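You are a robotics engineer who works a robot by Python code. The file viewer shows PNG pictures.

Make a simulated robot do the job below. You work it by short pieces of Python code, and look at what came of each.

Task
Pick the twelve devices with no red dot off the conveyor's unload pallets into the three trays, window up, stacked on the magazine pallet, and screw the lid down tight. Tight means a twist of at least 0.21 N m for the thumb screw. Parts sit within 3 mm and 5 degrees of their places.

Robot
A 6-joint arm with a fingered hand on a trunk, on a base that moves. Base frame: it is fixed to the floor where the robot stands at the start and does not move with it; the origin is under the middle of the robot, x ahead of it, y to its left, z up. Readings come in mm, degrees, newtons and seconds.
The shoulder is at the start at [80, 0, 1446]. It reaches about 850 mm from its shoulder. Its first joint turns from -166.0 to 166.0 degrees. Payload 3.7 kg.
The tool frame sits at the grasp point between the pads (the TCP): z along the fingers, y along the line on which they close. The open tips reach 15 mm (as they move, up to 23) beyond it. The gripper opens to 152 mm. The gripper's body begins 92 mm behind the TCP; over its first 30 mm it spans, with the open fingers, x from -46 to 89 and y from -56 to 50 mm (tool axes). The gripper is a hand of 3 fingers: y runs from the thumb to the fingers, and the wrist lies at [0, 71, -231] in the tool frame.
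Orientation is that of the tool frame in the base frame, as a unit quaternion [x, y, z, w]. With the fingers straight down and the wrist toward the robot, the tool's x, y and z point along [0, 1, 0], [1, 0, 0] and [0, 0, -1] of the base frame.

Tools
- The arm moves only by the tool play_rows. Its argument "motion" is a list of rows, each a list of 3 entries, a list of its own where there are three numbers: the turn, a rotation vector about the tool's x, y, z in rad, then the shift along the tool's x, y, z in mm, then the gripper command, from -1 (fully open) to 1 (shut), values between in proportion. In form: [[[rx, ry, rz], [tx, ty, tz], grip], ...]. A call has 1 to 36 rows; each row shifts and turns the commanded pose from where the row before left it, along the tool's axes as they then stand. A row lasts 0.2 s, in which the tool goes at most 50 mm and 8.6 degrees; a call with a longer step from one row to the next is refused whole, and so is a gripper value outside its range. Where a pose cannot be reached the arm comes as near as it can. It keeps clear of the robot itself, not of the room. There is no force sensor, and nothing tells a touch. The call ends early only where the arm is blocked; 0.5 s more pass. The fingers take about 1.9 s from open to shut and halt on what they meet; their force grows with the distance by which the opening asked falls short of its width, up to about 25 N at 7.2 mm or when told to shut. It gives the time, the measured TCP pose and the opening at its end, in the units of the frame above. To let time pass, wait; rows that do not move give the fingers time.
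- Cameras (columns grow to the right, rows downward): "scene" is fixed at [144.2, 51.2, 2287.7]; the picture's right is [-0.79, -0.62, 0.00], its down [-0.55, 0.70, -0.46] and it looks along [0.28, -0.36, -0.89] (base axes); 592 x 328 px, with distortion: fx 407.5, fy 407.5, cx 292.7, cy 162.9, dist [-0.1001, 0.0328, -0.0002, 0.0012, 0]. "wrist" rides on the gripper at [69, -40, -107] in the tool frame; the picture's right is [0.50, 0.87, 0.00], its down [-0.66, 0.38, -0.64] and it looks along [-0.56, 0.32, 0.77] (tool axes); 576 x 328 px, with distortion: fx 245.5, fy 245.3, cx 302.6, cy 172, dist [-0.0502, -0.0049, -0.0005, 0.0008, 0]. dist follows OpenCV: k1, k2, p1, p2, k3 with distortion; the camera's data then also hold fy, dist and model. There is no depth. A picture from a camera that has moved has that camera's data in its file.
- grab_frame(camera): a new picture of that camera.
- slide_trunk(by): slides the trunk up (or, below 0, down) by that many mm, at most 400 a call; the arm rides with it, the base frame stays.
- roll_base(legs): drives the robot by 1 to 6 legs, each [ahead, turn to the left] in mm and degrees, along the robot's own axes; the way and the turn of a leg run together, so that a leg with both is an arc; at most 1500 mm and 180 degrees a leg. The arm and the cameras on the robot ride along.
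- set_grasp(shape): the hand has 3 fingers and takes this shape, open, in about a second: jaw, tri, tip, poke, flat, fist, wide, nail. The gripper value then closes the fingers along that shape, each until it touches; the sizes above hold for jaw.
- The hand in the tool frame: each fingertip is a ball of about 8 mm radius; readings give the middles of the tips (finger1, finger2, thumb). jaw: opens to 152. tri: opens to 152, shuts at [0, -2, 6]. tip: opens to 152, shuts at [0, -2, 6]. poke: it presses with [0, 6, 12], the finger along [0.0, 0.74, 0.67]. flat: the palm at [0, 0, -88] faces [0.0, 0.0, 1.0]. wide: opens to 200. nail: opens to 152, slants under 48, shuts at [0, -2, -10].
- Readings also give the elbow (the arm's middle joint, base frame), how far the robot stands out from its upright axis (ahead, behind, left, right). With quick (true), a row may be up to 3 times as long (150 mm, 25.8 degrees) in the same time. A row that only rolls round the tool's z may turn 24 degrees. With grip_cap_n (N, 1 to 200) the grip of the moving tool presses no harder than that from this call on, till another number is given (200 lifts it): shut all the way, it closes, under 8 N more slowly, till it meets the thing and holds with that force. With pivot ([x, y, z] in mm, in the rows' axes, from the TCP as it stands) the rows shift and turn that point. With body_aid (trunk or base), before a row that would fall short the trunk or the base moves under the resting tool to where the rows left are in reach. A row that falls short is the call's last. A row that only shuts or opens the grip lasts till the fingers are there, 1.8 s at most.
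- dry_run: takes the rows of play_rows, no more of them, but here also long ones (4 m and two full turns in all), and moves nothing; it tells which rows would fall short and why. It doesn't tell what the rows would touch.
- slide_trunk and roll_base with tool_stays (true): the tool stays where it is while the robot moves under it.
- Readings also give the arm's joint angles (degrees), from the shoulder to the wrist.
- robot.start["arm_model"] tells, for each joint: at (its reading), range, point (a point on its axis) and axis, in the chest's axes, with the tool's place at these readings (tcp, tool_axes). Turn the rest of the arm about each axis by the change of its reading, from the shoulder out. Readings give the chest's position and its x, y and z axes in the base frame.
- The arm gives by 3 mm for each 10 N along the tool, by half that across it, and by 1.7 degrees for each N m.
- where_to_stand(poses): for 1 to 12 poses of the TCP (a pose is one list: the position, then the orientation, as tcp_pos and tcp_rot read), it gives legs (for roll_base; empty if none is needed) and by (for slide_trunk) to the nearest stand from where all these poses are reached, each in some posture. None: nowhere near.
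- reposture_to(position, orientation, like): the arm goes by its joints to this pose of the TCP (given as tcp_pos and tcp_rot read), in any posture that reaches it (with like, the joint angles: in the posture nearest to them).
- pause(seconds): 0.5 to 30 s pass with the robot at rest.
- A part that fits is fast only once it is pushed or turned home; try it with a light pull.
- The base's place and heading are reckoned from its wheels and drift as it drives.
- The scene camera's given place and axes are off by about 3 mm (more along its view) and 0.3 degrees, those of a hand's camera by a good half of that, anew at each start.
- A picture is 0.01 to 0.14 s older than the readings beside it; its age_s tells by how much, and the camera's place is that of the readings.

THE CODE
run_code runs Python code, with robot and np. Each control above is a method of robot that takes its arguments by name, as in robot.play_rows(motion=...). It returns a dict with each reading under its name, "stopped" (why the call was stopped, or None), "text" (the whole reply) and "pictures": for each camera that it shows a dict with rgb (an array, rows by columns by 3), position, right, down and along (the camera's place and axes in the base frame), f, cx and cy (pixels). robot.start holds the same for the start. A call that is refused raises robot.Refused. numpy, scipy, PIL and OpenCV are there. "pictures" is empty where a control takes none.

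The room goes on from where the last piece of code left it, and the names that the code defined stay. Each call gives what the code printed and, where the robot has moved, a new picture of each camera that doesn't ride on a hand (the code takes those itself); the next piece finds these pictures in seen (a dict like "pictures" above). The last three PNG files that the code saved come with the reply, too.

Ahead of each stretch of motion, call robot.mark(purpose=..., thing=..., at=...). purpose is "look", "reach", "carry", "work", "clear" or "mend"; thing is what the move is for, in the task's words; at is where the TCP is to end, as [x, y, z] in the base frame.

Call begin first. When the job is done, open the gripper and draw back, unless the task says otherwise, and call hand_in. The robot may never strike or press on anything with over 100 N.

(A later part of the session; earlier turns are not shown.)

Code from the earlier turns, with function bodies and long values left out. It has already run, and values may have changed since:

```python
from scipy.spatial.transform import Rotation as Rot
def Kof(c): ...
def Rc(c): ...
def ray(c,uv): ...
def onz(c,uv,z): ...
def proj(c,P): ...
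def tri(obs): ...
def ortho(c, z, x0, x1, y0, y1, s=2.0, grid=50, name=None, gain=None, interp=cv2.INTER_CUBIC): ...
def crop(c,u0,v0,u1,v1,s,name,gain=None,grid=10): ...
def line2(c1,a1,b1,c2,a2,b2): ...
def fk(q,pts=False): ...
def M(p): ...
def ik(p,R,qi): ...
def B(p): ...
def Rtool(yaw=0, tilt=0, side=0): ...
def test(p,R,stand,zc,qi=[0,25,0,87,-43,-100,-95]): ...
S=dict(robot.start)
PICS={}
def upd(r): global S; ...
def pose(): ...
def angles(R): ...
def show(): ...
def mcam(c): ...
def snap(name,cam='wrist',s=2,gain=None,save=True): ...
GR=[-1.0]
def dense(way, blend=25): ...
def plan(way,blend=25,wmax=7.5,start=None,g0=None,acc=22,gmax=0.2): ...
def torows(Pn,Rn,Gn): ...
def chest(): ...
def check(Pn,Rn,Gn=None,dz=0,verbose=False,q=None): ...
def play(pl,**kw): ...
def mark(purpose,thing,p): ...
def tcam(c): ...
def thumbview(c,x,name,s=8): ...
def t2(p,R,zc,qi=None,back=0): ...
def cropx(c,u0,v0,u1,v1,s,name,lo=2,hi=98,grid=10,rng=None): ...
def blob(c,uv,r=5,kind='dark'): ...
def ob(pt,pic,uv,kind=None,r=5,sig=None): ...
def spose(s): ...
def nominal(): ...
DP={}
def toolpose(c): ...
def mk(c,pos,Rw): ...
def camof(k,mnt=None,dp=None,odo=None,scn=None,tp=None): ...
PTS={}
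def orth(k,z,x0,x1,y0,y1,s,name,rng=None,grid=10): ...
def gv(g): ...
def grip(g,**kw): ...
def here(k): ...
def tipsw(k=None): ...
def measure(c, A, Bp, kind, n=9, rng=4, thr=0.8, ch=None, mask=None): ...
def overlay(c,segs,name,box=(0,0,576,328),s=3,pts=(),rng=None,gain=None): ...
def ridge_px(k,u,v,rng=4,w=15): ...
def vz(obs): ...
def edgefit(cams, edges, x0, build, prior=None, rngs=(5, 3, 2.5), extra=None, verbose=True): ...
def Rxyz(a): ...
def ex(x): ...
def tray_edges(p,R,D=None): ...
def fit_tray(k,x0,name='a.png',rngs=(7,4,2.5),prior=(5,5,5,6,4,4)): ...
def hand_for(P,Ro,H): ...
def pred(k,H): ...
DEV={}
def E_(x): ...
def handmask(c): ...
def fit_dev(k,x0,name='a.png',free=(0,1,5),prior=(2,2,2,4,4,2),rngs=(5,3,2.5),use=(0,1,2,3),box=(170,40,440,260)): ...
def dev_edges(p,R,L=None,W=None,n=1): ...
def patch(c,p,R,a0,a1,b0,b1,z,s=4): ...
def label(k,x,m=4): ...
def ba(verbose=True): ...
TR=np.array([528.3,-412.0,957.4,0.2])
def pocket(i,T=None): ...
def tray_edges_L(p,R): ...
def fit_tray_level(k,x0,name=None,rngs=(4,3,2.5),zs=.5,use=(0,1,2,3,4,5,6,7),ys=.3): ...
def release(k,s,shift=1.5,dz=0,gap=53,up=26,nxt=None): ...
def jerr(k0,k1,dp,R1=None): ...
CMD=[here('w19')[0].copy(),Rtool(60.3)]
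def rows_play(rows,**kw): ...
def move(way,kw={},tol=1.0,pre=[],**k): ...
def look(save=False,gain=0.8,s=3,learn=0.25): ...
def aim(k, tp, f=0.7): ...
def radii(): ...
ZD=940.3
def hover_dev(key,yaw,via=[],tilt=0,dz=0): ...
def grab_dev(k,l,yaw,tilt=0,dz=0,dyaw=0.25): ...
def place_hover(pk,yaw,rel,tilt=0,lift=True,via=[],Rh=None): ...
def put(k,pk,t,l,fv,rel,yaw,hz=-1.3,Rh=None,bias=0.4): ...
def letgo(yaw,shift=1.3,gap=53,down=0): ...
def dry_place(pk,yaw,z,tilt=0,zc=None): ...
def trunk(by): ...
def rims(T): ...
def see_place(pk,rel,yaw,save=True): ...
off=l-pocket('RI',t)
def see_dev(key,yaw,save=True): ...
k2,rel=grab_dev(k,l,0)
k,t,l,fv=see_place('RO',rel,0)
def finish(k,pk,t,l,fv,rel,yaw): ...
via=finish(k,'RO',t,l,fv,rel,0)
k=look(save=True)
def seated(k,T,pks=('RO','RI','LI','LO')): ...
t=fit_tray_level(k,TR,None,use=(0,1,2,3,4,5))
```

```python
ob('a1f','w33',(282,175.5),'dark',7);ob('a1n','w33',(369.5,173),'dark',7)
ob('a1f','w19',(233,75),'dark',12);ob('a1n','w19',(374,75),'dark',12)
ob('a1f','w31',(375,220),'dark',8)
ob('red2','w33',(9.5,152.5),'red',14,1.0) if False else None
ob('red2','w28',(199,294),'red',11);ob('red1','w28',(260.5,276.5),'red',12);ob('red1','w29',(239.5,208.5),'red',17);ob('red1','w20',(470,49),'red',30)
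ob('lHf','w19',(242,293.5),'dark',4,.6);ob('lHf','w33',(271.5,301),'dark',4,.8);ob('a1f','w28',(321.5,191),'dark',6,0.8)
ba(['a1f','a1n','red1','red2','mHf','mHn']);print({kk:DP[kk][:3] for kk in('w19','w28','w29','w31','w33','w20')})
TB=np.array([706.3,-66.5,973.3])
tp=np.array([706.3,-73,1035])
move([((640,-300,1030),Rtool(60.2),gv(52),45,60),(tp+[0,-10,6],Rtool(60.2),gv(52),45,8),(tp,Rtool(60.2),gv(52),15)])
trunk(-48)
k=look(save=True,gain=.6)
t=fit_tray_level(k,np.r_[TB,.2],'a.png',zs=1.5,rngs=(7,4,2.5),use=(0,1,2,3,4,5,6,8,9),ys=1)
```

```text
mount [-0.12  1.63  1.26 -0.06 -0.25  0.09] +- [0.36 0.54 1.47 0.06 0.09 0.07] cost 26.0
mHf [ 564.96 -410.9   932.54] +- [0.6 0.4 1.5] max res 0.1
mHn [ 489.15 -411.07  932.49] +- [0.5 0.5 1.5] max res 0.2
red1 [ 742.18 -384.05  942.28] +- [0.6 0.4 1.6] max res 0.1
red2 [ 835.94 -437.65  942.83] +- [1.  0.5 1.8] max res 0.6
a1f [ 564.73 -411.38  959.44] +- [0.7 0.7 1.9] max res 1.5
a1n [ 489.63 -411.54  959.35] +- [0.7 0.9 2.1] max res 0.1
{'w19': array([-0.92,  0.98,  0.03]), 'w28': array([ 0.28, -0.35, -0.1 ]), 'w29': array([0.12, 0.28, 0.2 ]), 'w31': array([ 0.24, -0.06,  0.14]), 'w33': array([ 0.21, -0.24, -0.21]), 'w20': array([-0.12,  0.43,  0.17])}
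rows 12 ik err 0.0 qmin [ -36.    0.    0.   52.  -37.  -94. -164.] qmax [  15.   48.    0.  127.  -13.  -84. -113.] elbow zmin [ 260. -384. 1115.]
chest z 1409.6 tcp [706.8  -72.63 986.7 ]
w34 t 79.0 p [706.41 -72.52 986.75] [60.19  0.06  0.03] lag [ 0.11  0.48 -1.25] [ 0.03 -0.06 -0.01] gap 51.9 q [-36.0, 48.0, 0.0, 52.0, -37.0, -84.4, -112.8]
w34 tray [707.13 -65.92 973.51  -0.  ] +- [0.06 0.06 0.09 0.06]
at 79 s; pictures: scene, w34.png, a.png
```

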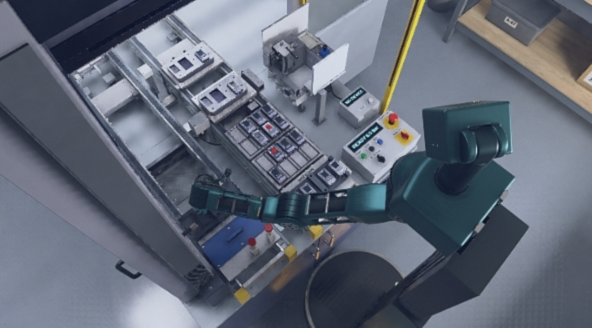

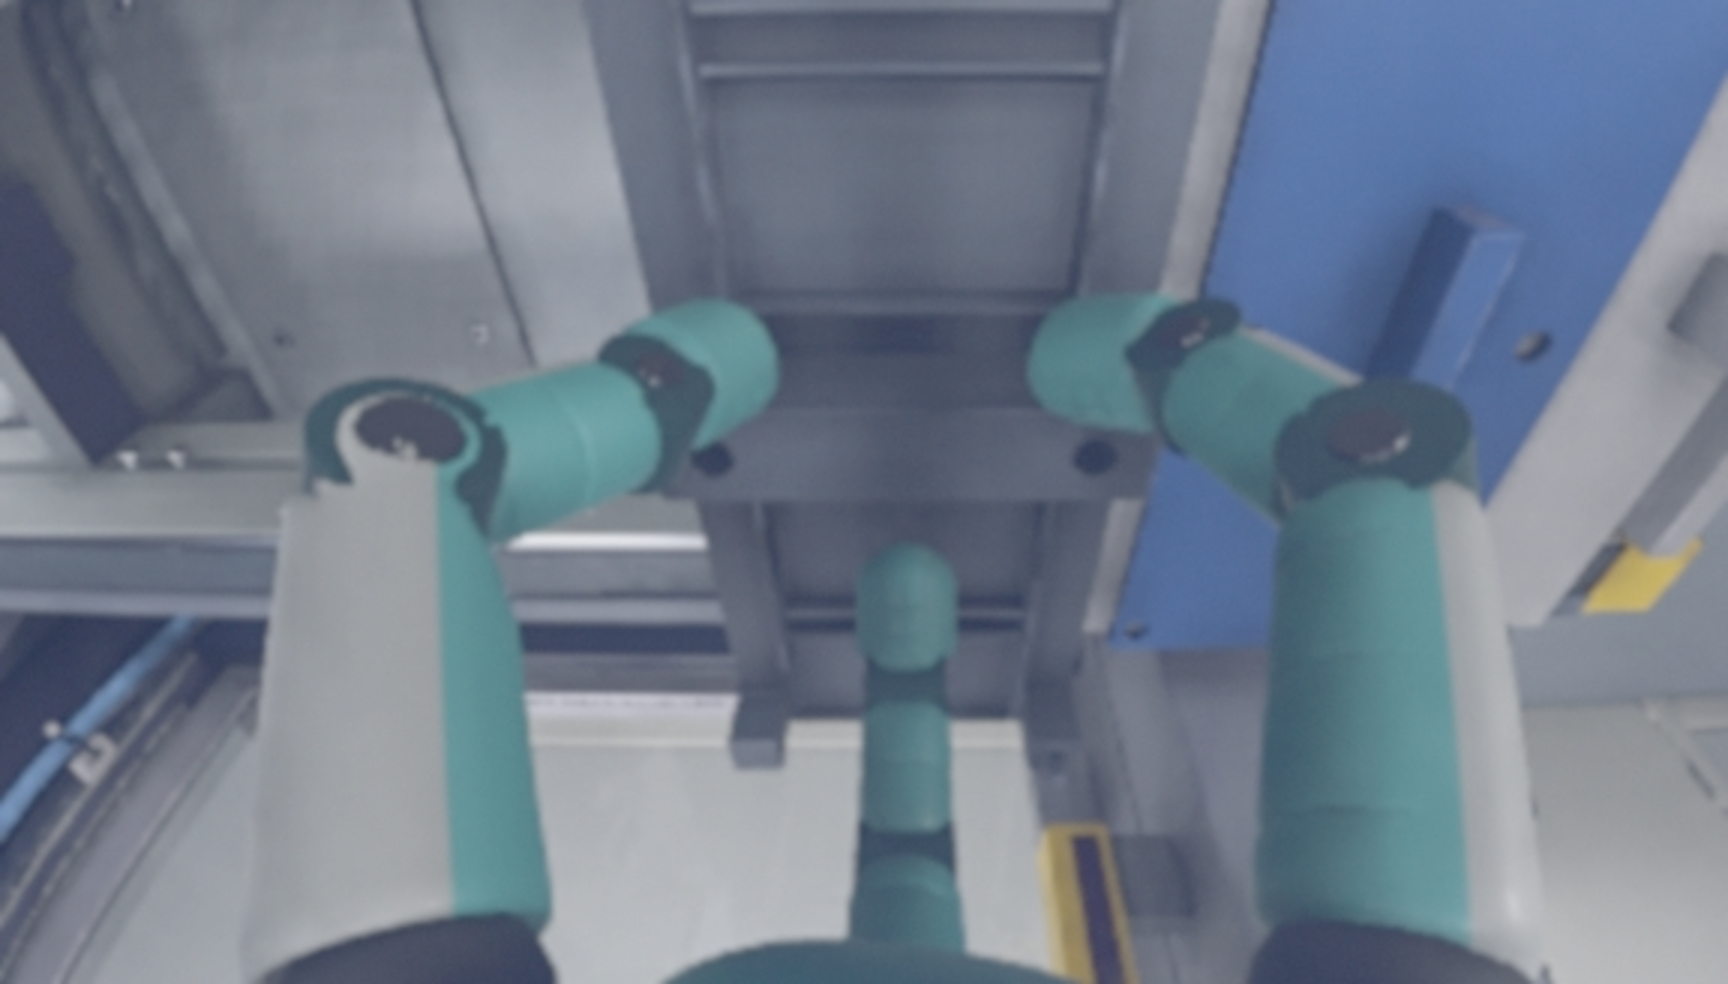

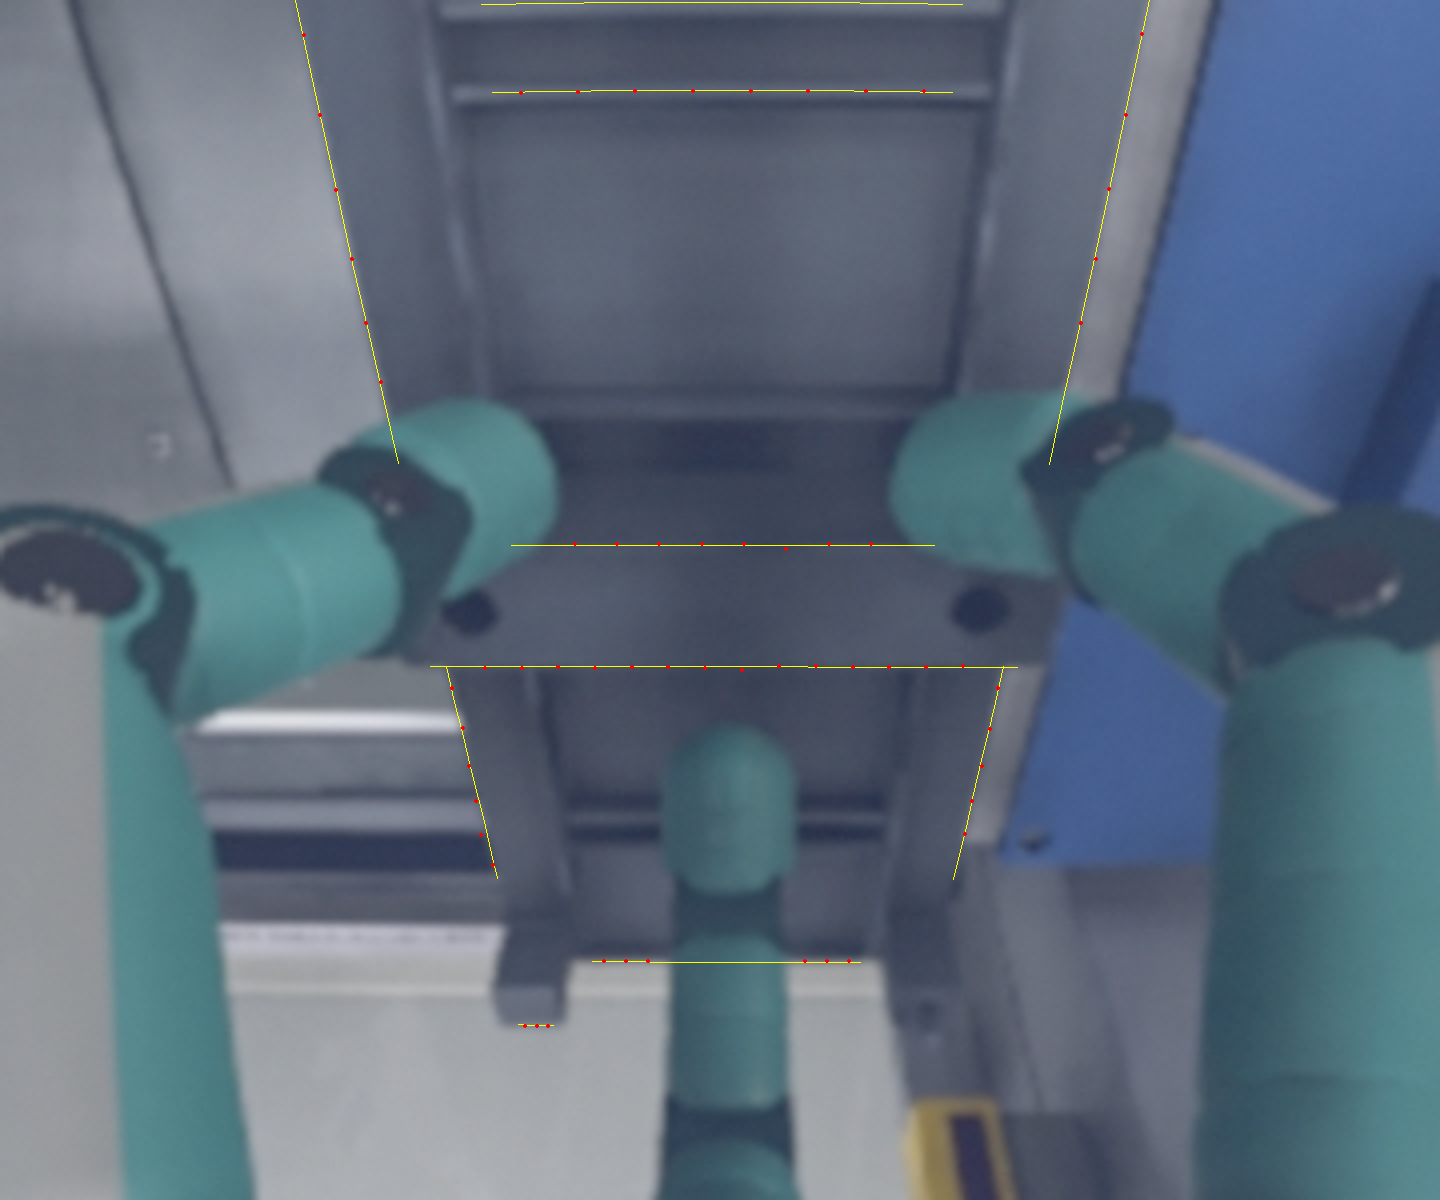

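```python
def grab_tray(k,t,lift):
    tp=aim(k,[t[0],t[1]-6.8,t[2]-1.9])
    move([(tp,Rtool(60+t[3]),GR[0],7)])
    rows_play([[[0,0,0],[0,0,0],gv(26)]],grip_cap_n=11);print(S['finger_gap'],radii())
    assert 30<S['finger_gap']<40
    mark('carry','tray to the magazine pallet',(527,-420,TR[2]+23))
    p=CMD[0].copy();move([(p+[0,0,8],CMD[1],GR[0],8,0),(p+[0,0,lift],CMD[1],GR[0],22)])
    k=look(learn=0.15);print(radii(),S['fingertips'])
    x,H=fit_tray(k,np.r_[here(k)[0]+[0,9,2],-2,0,0.2])
    return k,x,H
k,x,H=grab_tray(k,t,40)
```

```text
rows 3 ik err 0.0 qmin [ -36.   48.    0.   48.  -37.  -84. -113.] qmax [ -36.   49.    0.   51.  -37.  -81. -111.] elbow zmin [ 439. -203. 1209.]
43.2 [26.2 29.4 27.9]
Traceback (most recent call last):
  File "code54", line 12, in <module>
    k,x,H=grab_tray(k,t,40)
          ~~~~~~~~~^^^^^^^^
  File "code54", line 6, in grab_tray
    assert 30<S['finger_gap']<40
           ^^^^^^^^^^^^^^^^^^^^^
AssertionError
at 81 s; pictures: scene
```

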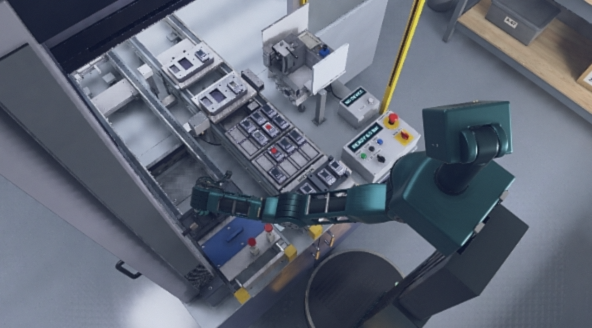

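```python
print(S['text']);upd(robot.pause(seconds=0.5));print(S['finger_gap'],radii(),S['fingertips'])
k=look(save=True,gain=.6,learn=0)
x,H=fit_tray(k,np.r_[t[:3],0,0,0],None)
```

```text
time_s: 80.8
tcp_pos: [685.3, -184.7, 970.9]
tcp_rot: [-0.431, 0.903, 0.001, -0.001]
finger_gap: 43.2
shape: jaw
fingertips: [[23.1, 12.3, 5.2], [-24.9, 15.6, 6.4], [0.1, -27.9, 5.0]]
joint angles: [-35.9, 48.0, 0.0, 48.6, -37.1, -81.6, -110.8]
elbow: [398.6, -268.5, 1208.4]
joints allow a turn about the tool's z of: [20.0, -50.0]
trunk travel left (down, up): [-768.0, 72.0]
robot x, y, heading: [80.9, -400.5, -6.4]
stands out: [644.0, 268.0, 378.0, 304.0]
chest position: [79.4, -398.0, 1409.6]
chest axes: [[0.9937, -0.1117, -0.0001], [0.1117, 0.9937, -0.0002], [0.0001, 0.0002, 1.0]]
43.6 [26.2 29.4 27.9] [[23.1, 12.3, 5.2], [-24.9, 15.6, 6.4], [0.1, -27.9, 5.0]]
w35 t 81.3 p [705.84 -72.94 970.99] [60.15 -0.04  0.16] lag [-1.23  0.04 -1.28] [0.16 0.04 0.15] gap 43.6 q [-35.9, 47.9, 0.0, 48.7, -37.1, -81.6, -110.8]
code25:16: RuntimeWarning: invalid value encountered in divide
  a=proj(cams[ci],P);d=proj(cams[ci],P+(Bp-A)*1e-3)-a;d/=np.linalg.norm(d,axis=1)[:,None]
edges [(0, 0, 6, -0.2), (0, 1, 6, 0.1), (0, 2, 6, -0.2), (0, 3, 6, 0.2), (0, 4, 6, 0.3), (0, 5, 14, -0.3), (0, 6, 8, 0.2), (0, 8, 6, 0.1), (0, 9, 3, -0.1)]
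w35 tray [705.87 -67.92 973.26   0.04  -0.13  -0.08] +- [0.13 0.05 0.08 0.06 0.18 0.05] 
   rel TCP [0.03 5.02 2.28]
at 81 s; pictures: scene, w35.png
```

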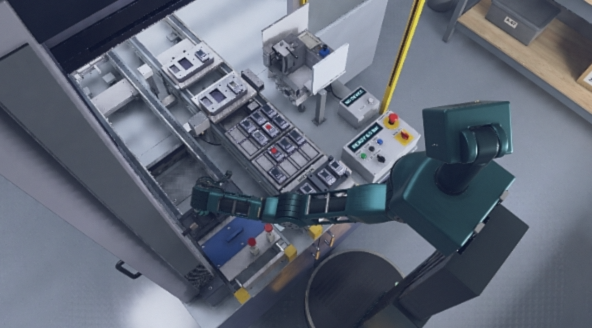

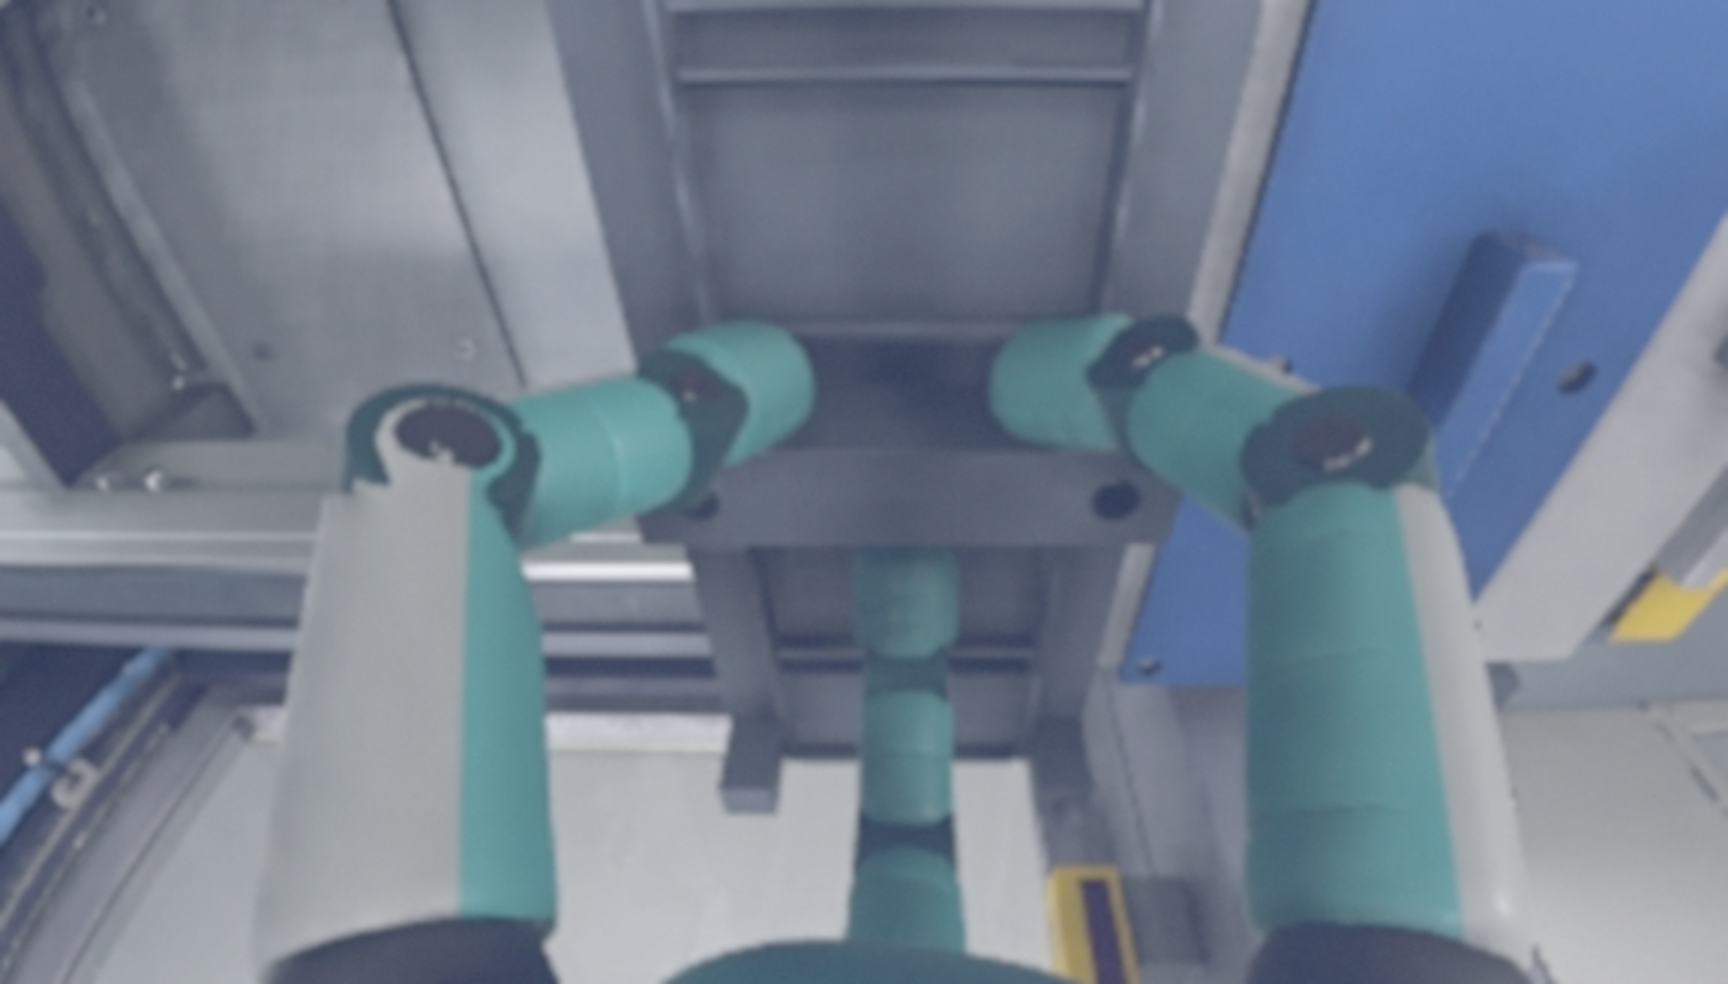

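```python
mark('mend','second tray (grip 2.5 mm higher)',(706,-74,973.5))
rows_play([[[0,0,0],[0,0,0],gv(49)]])
tp=aim(k,[x[0]+.3,x[1]-6.6,x[2]+0.4])
move([(tp,Rtool(60),GR[0],4)])
rows_play([[[0,0,0],[0,0,0],gv(26)]],grip_cap_n=11);print(S['finger_gap'],radii(),S['fingertips'])
k=look(save=True,gain=.6,learn=0.1,s=2)
x,H=fit_tray(k,x,None)
```

```text
rows 1 ik err 0.0 qmin [ -36.   48.    0.   48.  -37.  -82. -111.] qmax [ -36.   49.    0.   49.  -37.  -81. -111.] elbow zmin [ 439. -203. 1208.]
30.6 [18.  25.  17.5] [[15.2, 9.6, 3.8], [-21.8, 12.3, 6.1], [0.0, -17.5, 3.8]]
w36 t 84.0 p [705.75 -74.93 973.02] [60.1  -0.    0.05] lag [-1.28 -0.39 -1.54] [0.05 0.   0.1 ] gap 30.6 q [-35.8, 47.5, 0.0, 50.0, -37.1, -82.3, -111.5]
edges [(0, 0, 7, -0.1), (0, 1, 6, 0.2), (0, 2, 5, -0.2), (0, 3, 6, 0.3), (0, 4, 2, -0.6), (0, 5, 8, -0.5), (0, 6, 8, 0.6), (0, 7, 8, -0.2), (0, 8, 6, 0.1), (0, 9, 3, -0.1)]
w36 tray [705.65 -66.07 973.23   0.16   0.29  -0.21] +- [0.15 0.05 0.09 0.07 0.22 0.06] 
   rel TCP [-0.1   8.87  0.21]
at 84 s; pictures: scene, w36.png
```

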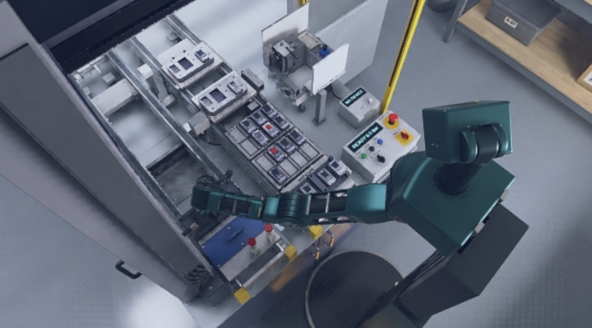

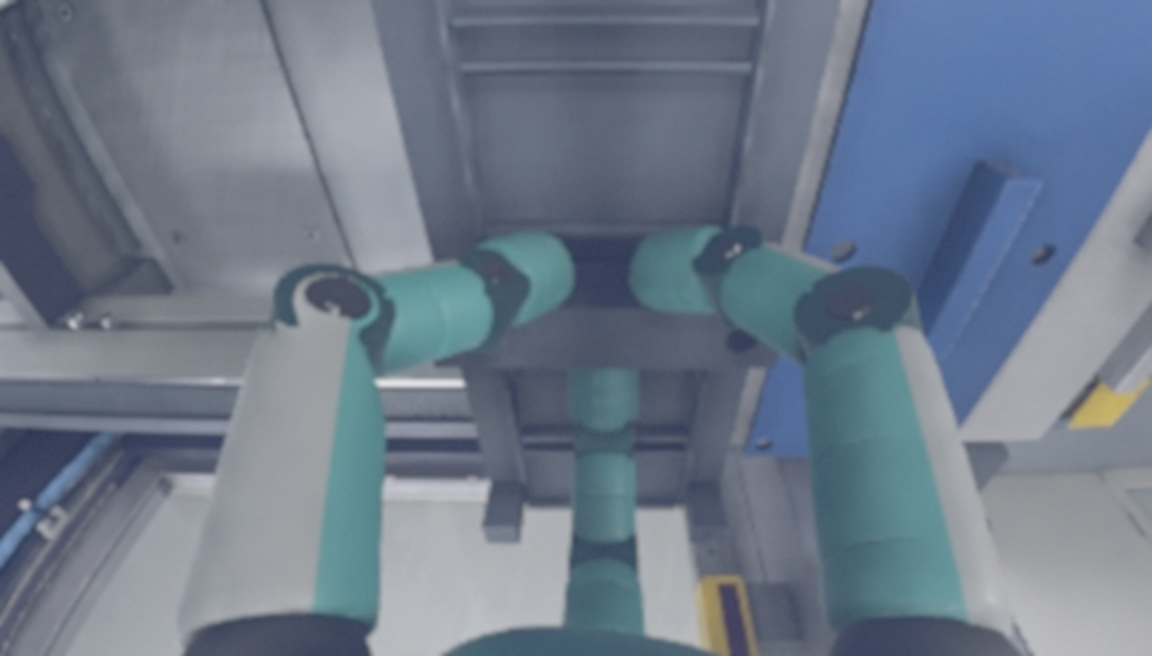

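```python
def lift_tray(lift):
    mark('carry','tray to the magazine pallet',(527,-420,TR[2]+25))
    p=CMD[0].copy();move([(p+[0,0,8],CMD[1],GR[0],8,0),(p+[0,0,lift],CMD[1],GR[0],22)])
    k=look(learn=0.15);print(radii(),S['fingertips'])
    x,H=fit_tray(k,np.r_[here(k)[0]+[0,10,0.3],-2,0,0.2])
    return k,x,H
k,x,H=lift_tray(45)
```

```text
rows 4 ik err 0.0 qmin [ -36.   48.    0.   49.  -37.  -89. -117.] qmax [ -36.   49.    0.   57.  -37.  -82. -111.] elbow zmin [ 439. -204. 1208.]
w37 t 85.3 p [ 706.51  -76.5  1018.2 ] [60.11  0.05  0.1 ] lag [-0.39 -1.91 -1.2 ] [ 0.1  -0.05  0.1 ] gap 31.2 q [-35.7, 48.3, 0.0, 58.2, -36.7, -89.4, -117.0]
[17.5 25.  17.5] [[14.9, 9.2, 2.4], [-21.8, 12.3, 6.1], [0.0, -17.5, 3.8]]
edges [(0, 0, 7, -0.2), (0, 1, 6, 0.2), (0, 2, 5, -0.2), (0, 3, 6, 0.2), (0, 4, 2, -1.0), (0, 5, 9, -0.7), (0, 6, 8, 0.4), (0, 7, 8, -0.1), (0, 8, 6, -0.0), (0, 9, 3, 0.1)]
w37 tray [ 706.06  -67.16 1018.57   -2.33   -0.14   -0.24] +- [0.15 0.04 0.09 0.06 0.22 0.05] 
   rel TCP [-0.46  9.34  0.38]
at 85 s; pictures: scene, a.png
```

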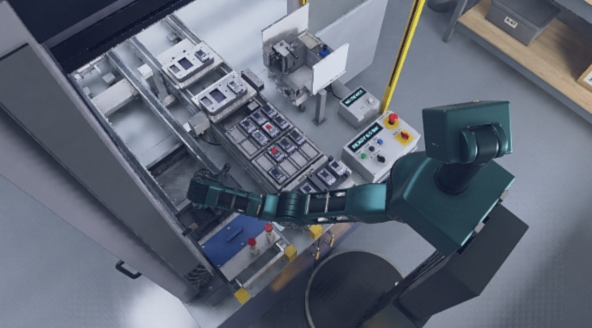

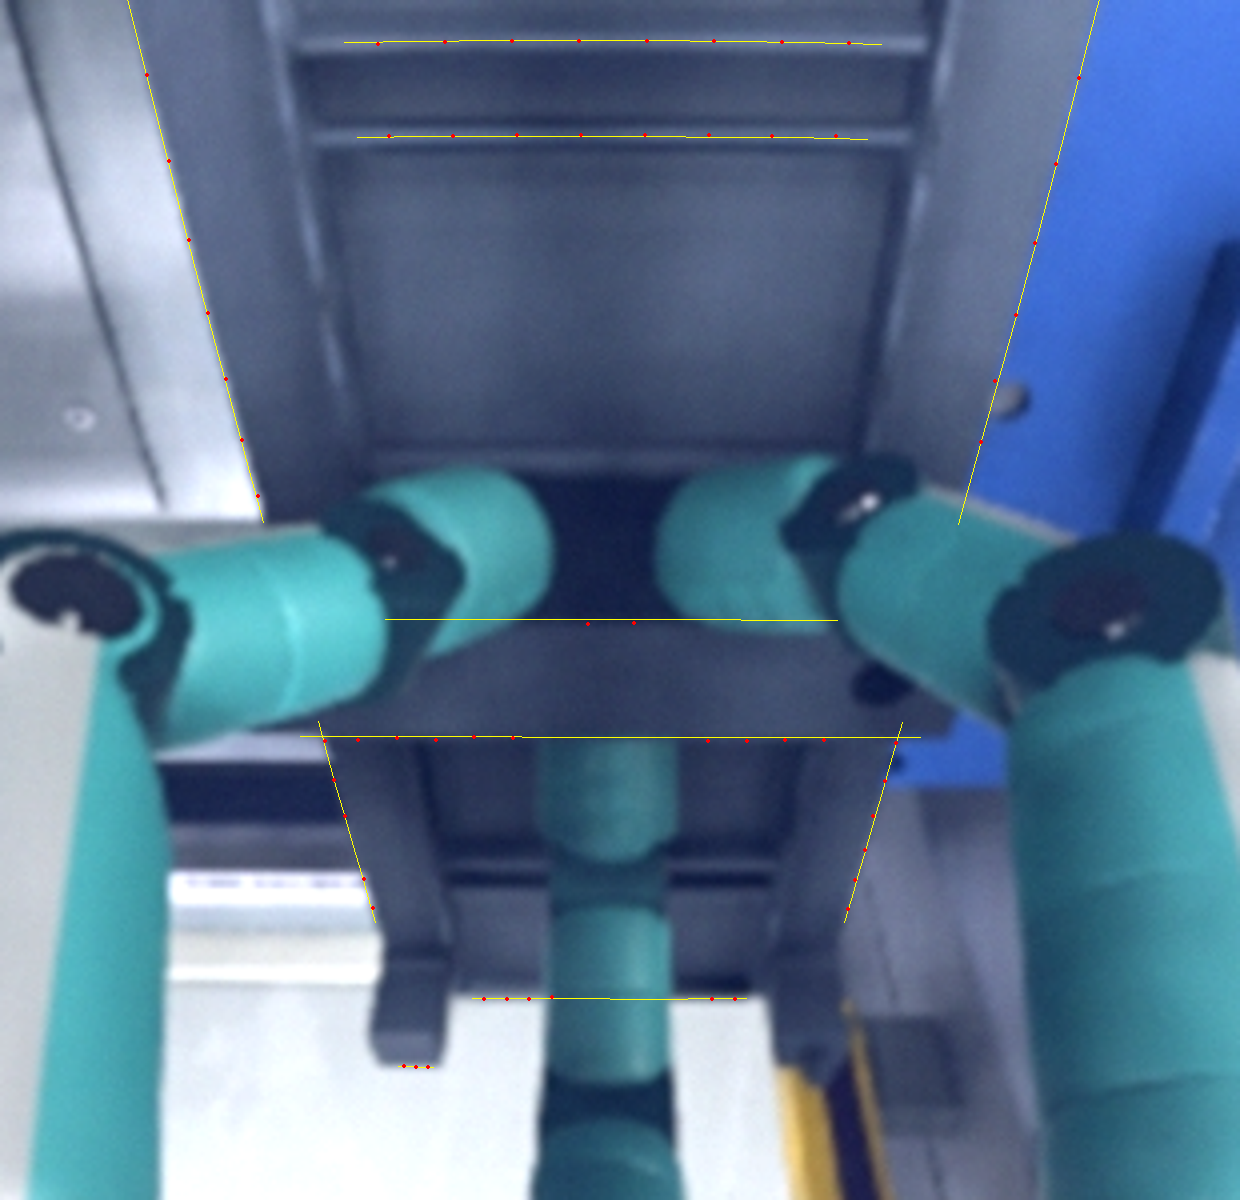

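```python
TR1=np.array([527.9,-411.6,958.0,0.22]);ZD=940.7;GZ=ZD+2.3
def carry_tray(H,T):
    ph,Rh=hand_for(T[:3]+[0,0,15],Rxyz([0,0,T[3]]),H);z=max(CMD[0][2],ph[2]+22)
    move([((690,-340,z),Rh,GR[0],40,110),(ph+[0,0,20],Rh,GR[0],35,16),(ph,Rh,GR[0],12)],acc=14)
    k=look(save=True,gain=.6);print(radii(),S['fingertips'])
    x,H2=fit_tray(k,pred(k,H),None,prior=(2,2,2,1,.5,1),rngs=(3,2.5));print('predicted',pred(k,H))
    return k,x,H2
TR2=TR1+[0,0,25.5,0]
k,x,H2=carry_tray(H,TR2)
c=camof(k)
print('red1',proj(c,PTS['red1']));print('lHf',proj(c,PTS['lHf']))
```

```text
rows 15 ik err 0.0 qmin [ -36.    0.    0.   57.  -37. -103. -162.] qmax [   7.   49.    0.  137.  -14.  -89. -117.] elbow zmin [ 259. -379. 1069.]
w38 t 88.8 p [ 527.18 -422.83  995.37] [60.57 -0.17  2.65] lag [-1.25 -1.92 -2.37] [0.21 0.07 0.01] gap 31.1 q [7.8, -0.1, 0.0, 135.0, -13.6, -98.1, -161.1]
[16.3 26.  17.5] [[14.3, 7.9, 3.8], [-22.7, 12.7, 6.1], [0.2, -17.5, 2.8]]
edges [(0, 0, 7, -0.2), (0, 1, 6, 0.4), (0, 2, 5, 0.2), (0, 3, 6, -0.2), (0, 4, 2, -1.5), (0, 5, 6, -0.6), (0, 6, 8, 0.5), (0, 7, 8, -0.1), (0, 8, 3, 0.6)]
w38 tray [ 527.47 -413.29  995.77   -0.34    1.03    0.14] +- [0.23 0.05 0.11 0.11 0.34 0.06] 
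   rel TCP [0.29 9.54 0.39]
predicted [ 526.65 -413.52  996.17    0.21    0.07    0.23]
red1 [[ 50.66 151.98]]
lHf [[246.67 288.73]]
at 89 s; pictures: scene, w38.png
```

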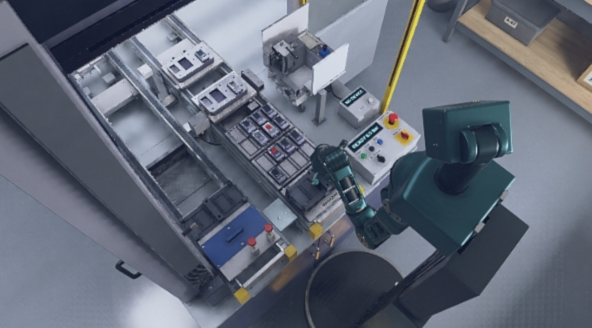

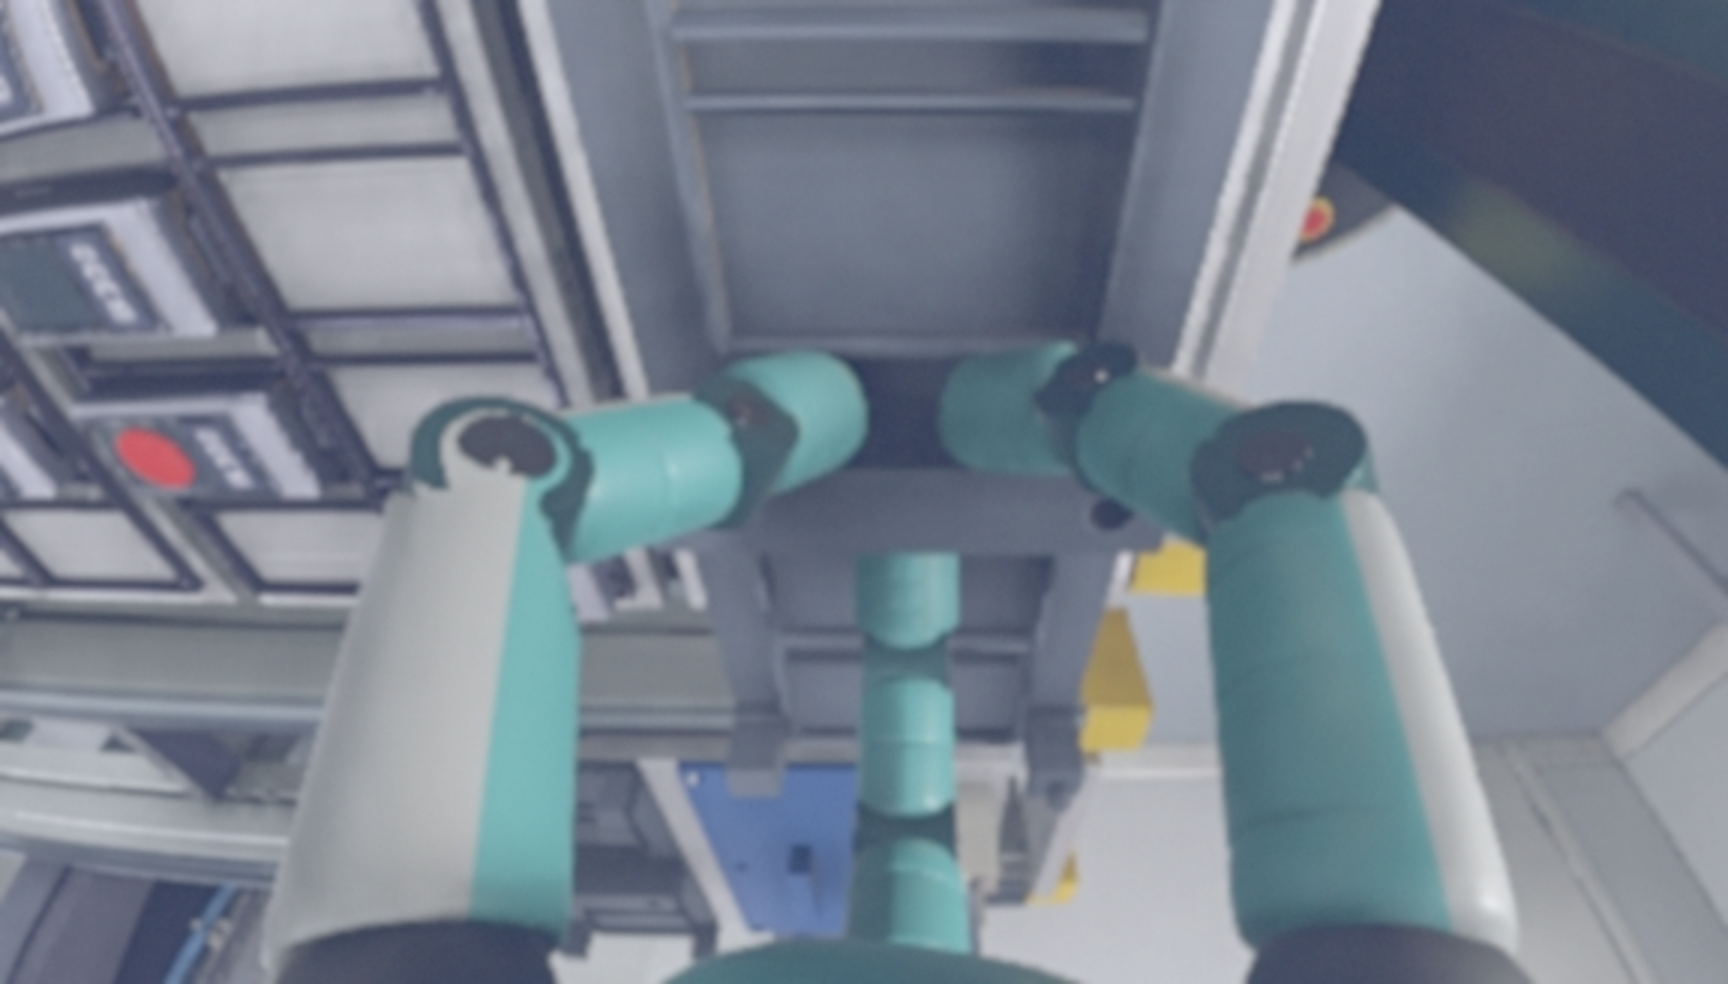

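```python
def dotcheck(k):
    c=camof(k);uv=proj(c,PTS['red1'])[0];b=blob(PICS[k],uv,17,'red');e=onz(c,b,PTS['red1'][2])-PTS['red1'];print('red dot seen off by',e[:2]);return e
def lower_tray(k,H,H2,T,press=0.8):
    e=dotcheck(k)*[.3,.5,0]
    Hm=((H[0]+H2[0])/2,Rot.from_matrix([H[1],H[1],H2[1]]).mean().as_matrix())
    ph,Rh=hand_for(T[:3]+e-[0,0,press],Rxyz([0,0,T[3]]),Hm);tp=aim(k,ph,.6)
    er=Rot.from_matrix(here(k)[1]@CMD[1].T).as_rotvec();Rh=Rot.from_rotvec(-.6*er).as_matrix()@Rh
    move([(tp+[0,0,9],Rh,GR[0],6,0),(tp,Rh,GR[0],3.5)])
    k=look(save=True,gain=.6,s=2,learn=0.1);print('wanted',ph,radii())
    x,_=fit_tray(k,pred(k,Hm),None,prior=(2,2,2,1,.5,1),rngs=(3,2.5));dotcheck(k)
    return k,x
k,x=lower_tray(k,H,H2,TR2)
```

```text
red dot seen off by [-0.19  0.44]
rows 4 ik err 0.0 qmin [   7.   -2.    0.  133.  -14.  -98. -161.] qmax [   7.    0.    0.  135.  -14.  -94. -160.] elbow zmin [ 247. -378. 1067.]
w39 t 89.8 p [ 528.01 -420.85  983.37] [60.42  0.25  2.31] lag [-0.52 -0.91  0.19] [-0.21  0.01 -0.18] gap 31.3 q [6.8, -1.8, 0.0, 133.4, -14.3, -94.7, -159.7]
wanted [ 527.97 -420.81  982.11] [16.3 26.  17.5]
edges [(0, 0, 7, 0.2), (0, 1, 4, 0.2), (0, 2, 5, -0.2), (0, 3, 6, 0.2), (0, 4, 2, -0.7), (0, 5, 6, -0.3), (0, 6, 8, 0.7), (0, 7, 8, -0.2), (0, 8, 2, 0.3)]
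w39 tray [ 527.82 -411.34  984.46   -0.24   -0.21   -0.01] +- [0.2  0.06 0.12 0.13 0.28 0.08] 
   rel TCP [-0.2   9.52  1.09]
red dot seen off by [ 1.3  -0.64]
at 90 s; pictures: scene, w39.png
```

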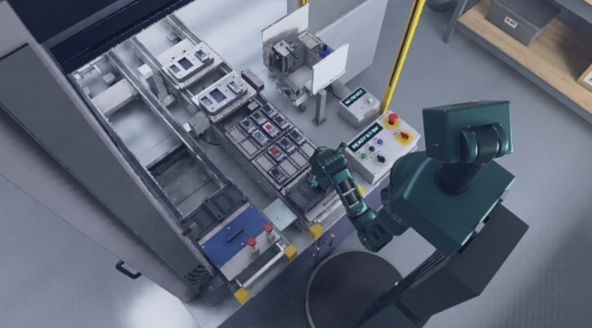

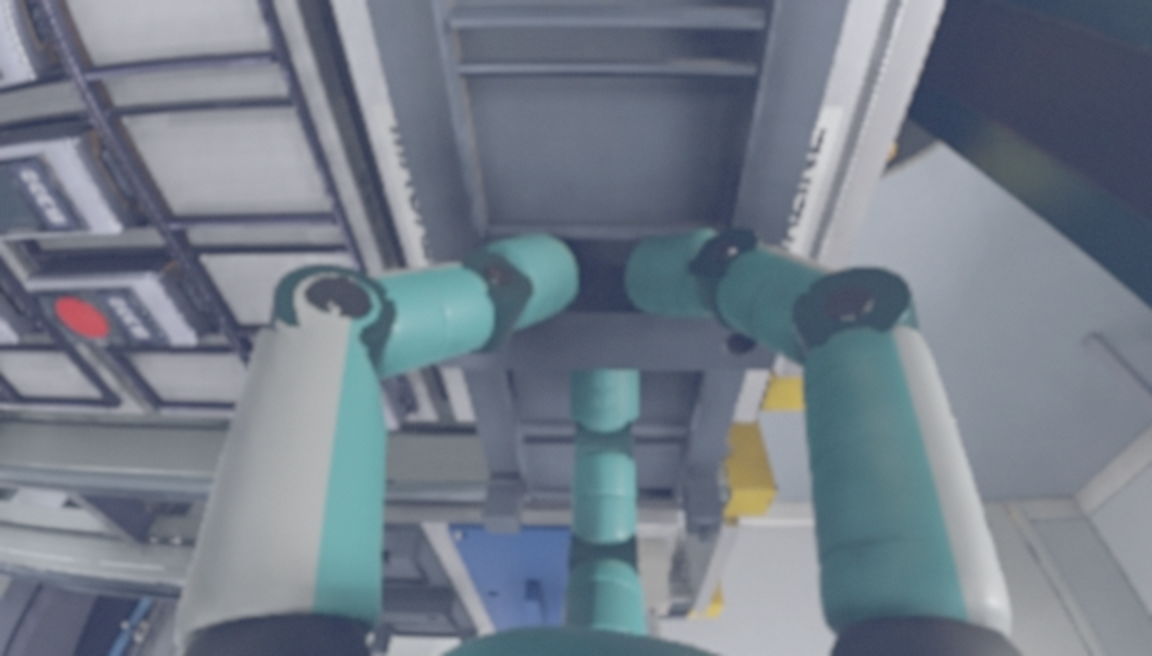

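```python
def leave_tray(T):
    mark('clear','tray on the magazine pallet',CMD[0]+[20,0,45])
    rows_play([[[0,0,0],[0,0,-.7],gv(46)],[[0,0,0],[0,0,-.7],gv(50)],[[0,0,0],[0,0,0],gv(50)]])
    p=CMD[0].copy()
    move([(p+[0,1,16],CMD[1],gv(52),14,8),((530,-402,T[2]+36),Rtool(60.2),gv(56),25)])
    k=look(save=True,gain=.7)
    x,_=fit_tray(k,np.r_[T[:3],0,0,T[3]],None,prior=(3,3,2,1,.3,1),rngs=(4,2.5));t=fit_tray_level(k,T,None,zs=1.5);dotcheck(k)
    return k,t
k,t=leave_tray(TR2)
```

```text
rows 3 ik err 0.0 qmin [   1.   -1.    0.  133.  -21. -104. -161.] qmax [   7.    3.    0.  137.  -14.  -95. -160.] elbow zmin [ 248. -379. 1068.]
w40 t 92.4 p [ 531.37 -401.11 1018.41] [60.01  0.29 -0.1 ] lag [ 1.37  0.89 -1.09] [-0.1  -0.29 -0.19] gap 54.9 q [0.3, 2.9, 0.0, 137.5, -21.0, -103.8, -159.3]
edges [(0, 0, 5, 0.1), (0, 1, 5, 0.1), (0, 2, 5, -0.1), (0, 3, 5, -0.0), (0, 4, 9, 0.1), (0, 5, 9, 0.1), (0, 8, 4, -0.1)]
w40 tray [ 528.82 -409.74  984.19   -0.46    0.8     0.13] +- [0.27 0.11 0.18 0.13 0.45 0.07] 
   rel TCP [ -2.54  -8.63 -34.21]
w40 tray [ 528.38 -409.8   984.28    0.09] +- [0.06 0.12 0.19 0.07]
red dot seen off by [-0.45  0.37]
at 92 s; pictures: scene, w40.png
```

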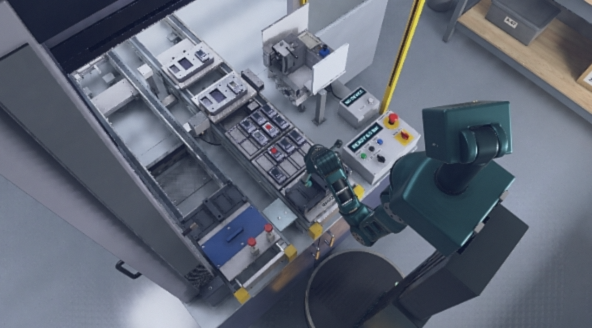

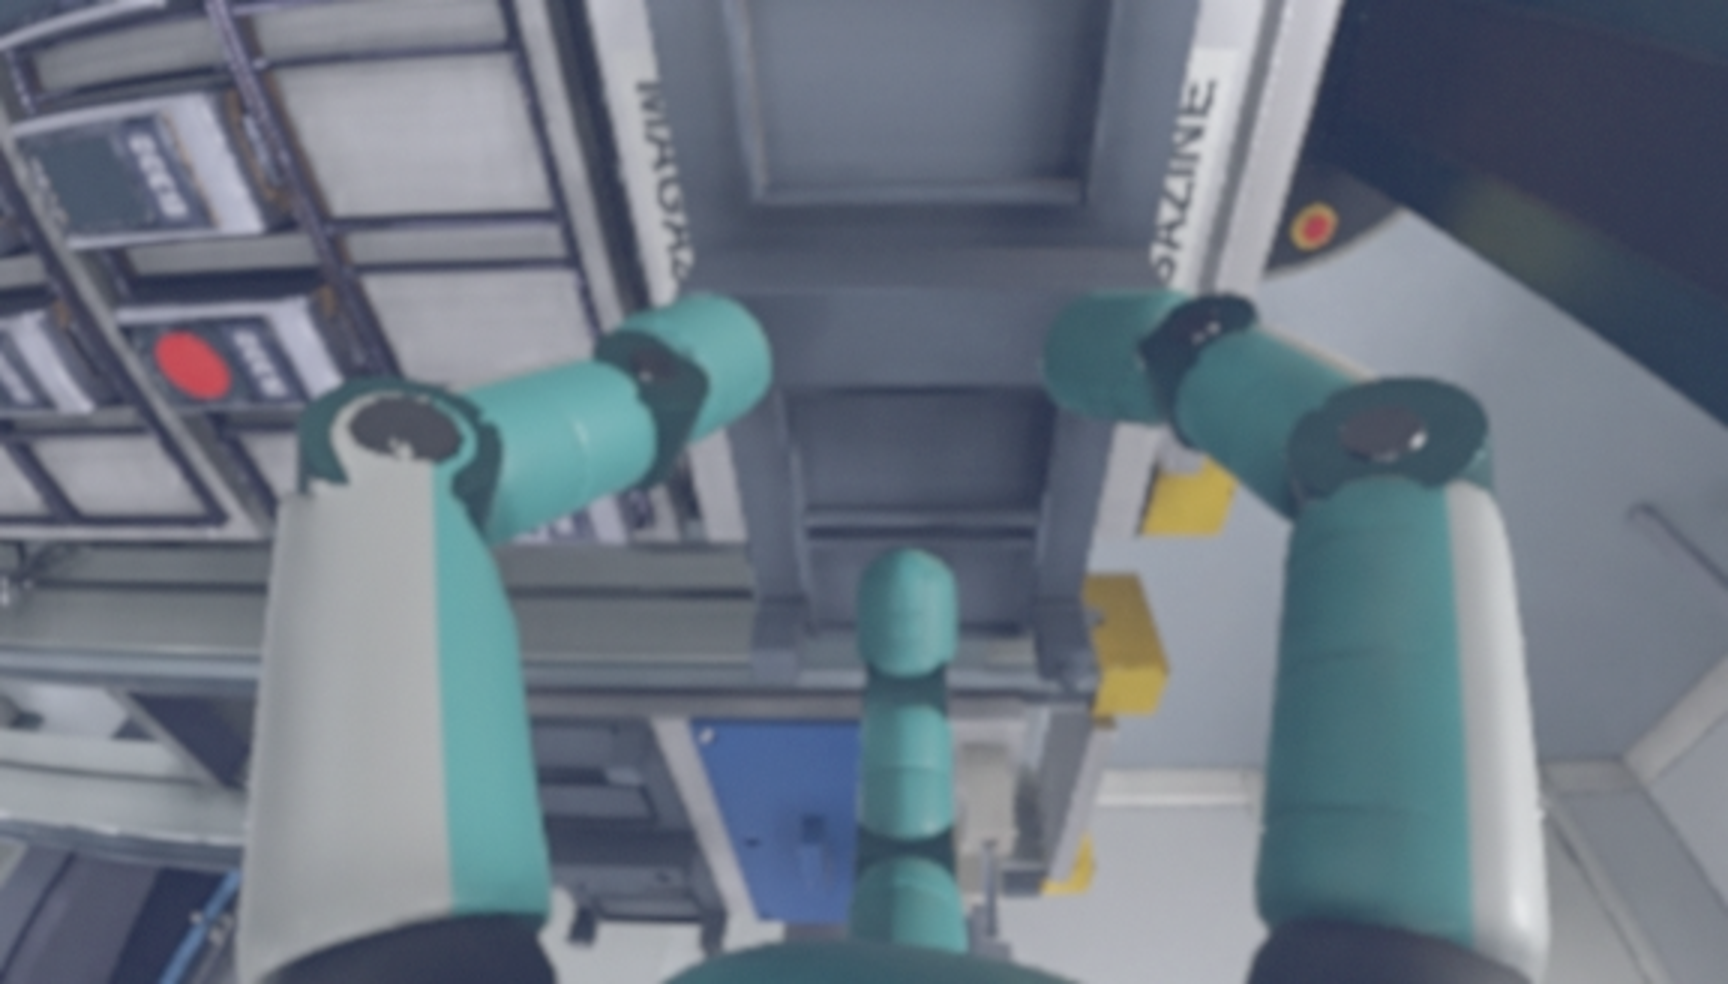

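```python
TR=np.array([528.3,-410.3,984.2,0.15])
for key in((3,2),(4,2)):
    l,sc=label('w20',np.r_[DEV[key][:2],ZD,0,0,.25]);print(key,DEV[key],l,sc);DEV[key][:2]=l[:2]
hover_dev((3,2),60,via=[((610,-398,1022),Rtool(60.2),gv(56),42,40)])
k,l,sc=see_dev((3,2),60)
k2,rel=grab_dev(k,l,60)
place_hover('LI',60,rel)
k,t,l,fv=see_place('LI',rel,60)
```

```text
(3, 2) [ 825.5  -383.7   940.29    0.25] [ 826.91 -383.54  940.7 ] 0.7886513471603394
(4, 2) [ 898.3  -383.7   940.29    0.25] [ 900.39 -383.35  940.7 ] 0.9651626348495483
rows 10 ik err 0.0 qmin [   0.    3.    0.   46.  -23. -104. -160.] qmax [   1.   49.    0.  137.  -20.  -61. -143.] elbow zmin [ 275. -374. 1071.]
w41 t 94.8 p [ 824.6  -392.39  966.31] [60.36 -0.11  0.04] lag [-2.3  -0.55 -0.69] [0.04 0.11 0.11] gap 54.9 q [0.7, 48.0, 0.0, 47.6, -22.4, -62.1, -143.8]
edges [(0, 0, 17, 0.1), (0, 1, 7, 0.4), (0, 2, 4, -1.7)]
w41 dev [ 827.05 -385.66  940.7     0.      0.      2.11] +- [0.12 0.07 0.33] rel TCP [  2.45   6.73 -25.61]
label [ 826.75 -384.57  940.7 ] 0.85 shift [-0.15 -1.03] radii [37.2 36.1 36.8]
rows 4 ik err 0.0 qmin [   1.   49.    0.   38.  -24.  -61. -143.] qmax [   1.   50.    0.   46.  -23.  -55. -140.] elbow zmin [ 501. -366. 1211.]
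w42 t 97.0 p [ 826.6  -392.64  943.43] [60.39 -0.11  0.07] lag [-1.36  0.14  0.06] [0.07 0.11 0.14] gap 45.8 q [0.8, 49.4, 0.0, 39.6, -24.0, -56.0, -140.8]
radii [30.1 33.9 29.5] tips [[800.5, -407.6, 938.3], [826.0, -358.7, 936.3], [851.9, -407.7, 937.7]]
label [ 826.1  -382.73  940.7 ] 0.8521244525909424 rel [-0.51  9.92 -2.73]
rows 12 ik err 0.0 qmin [  -6.    1.    0.   38.  -24. -105. -156.] qmax [   1.   50.    0.  137.  -21.  -55. -140.] elbow zmin [ 264. -370. 1069.]
w43 t 99.8 p [ 526.81 -375.   1004.04] [60.4  -0.1  -0.05] lag [-1.88  0.7  -0.88] [-0.05  0.1   0.25] gap 45.8 q [-5.8, 0.9, 0.0, 135.9, -24.0, -102.3, -154.4]
w43 tray [ 528.58 -409.54  984.33    0.34] +- [0.15 0.11 0.29 0.12]
label [ 526.34 -364.57 1001.32] 0.86 rel [-0.47 10.43 -2.73] finger v 9.3 radii [28.8 33.9 29.5] off pocket [-2.05  1.2  17.12]
at 100 s; pictures: scene, pick.png, place.png
```

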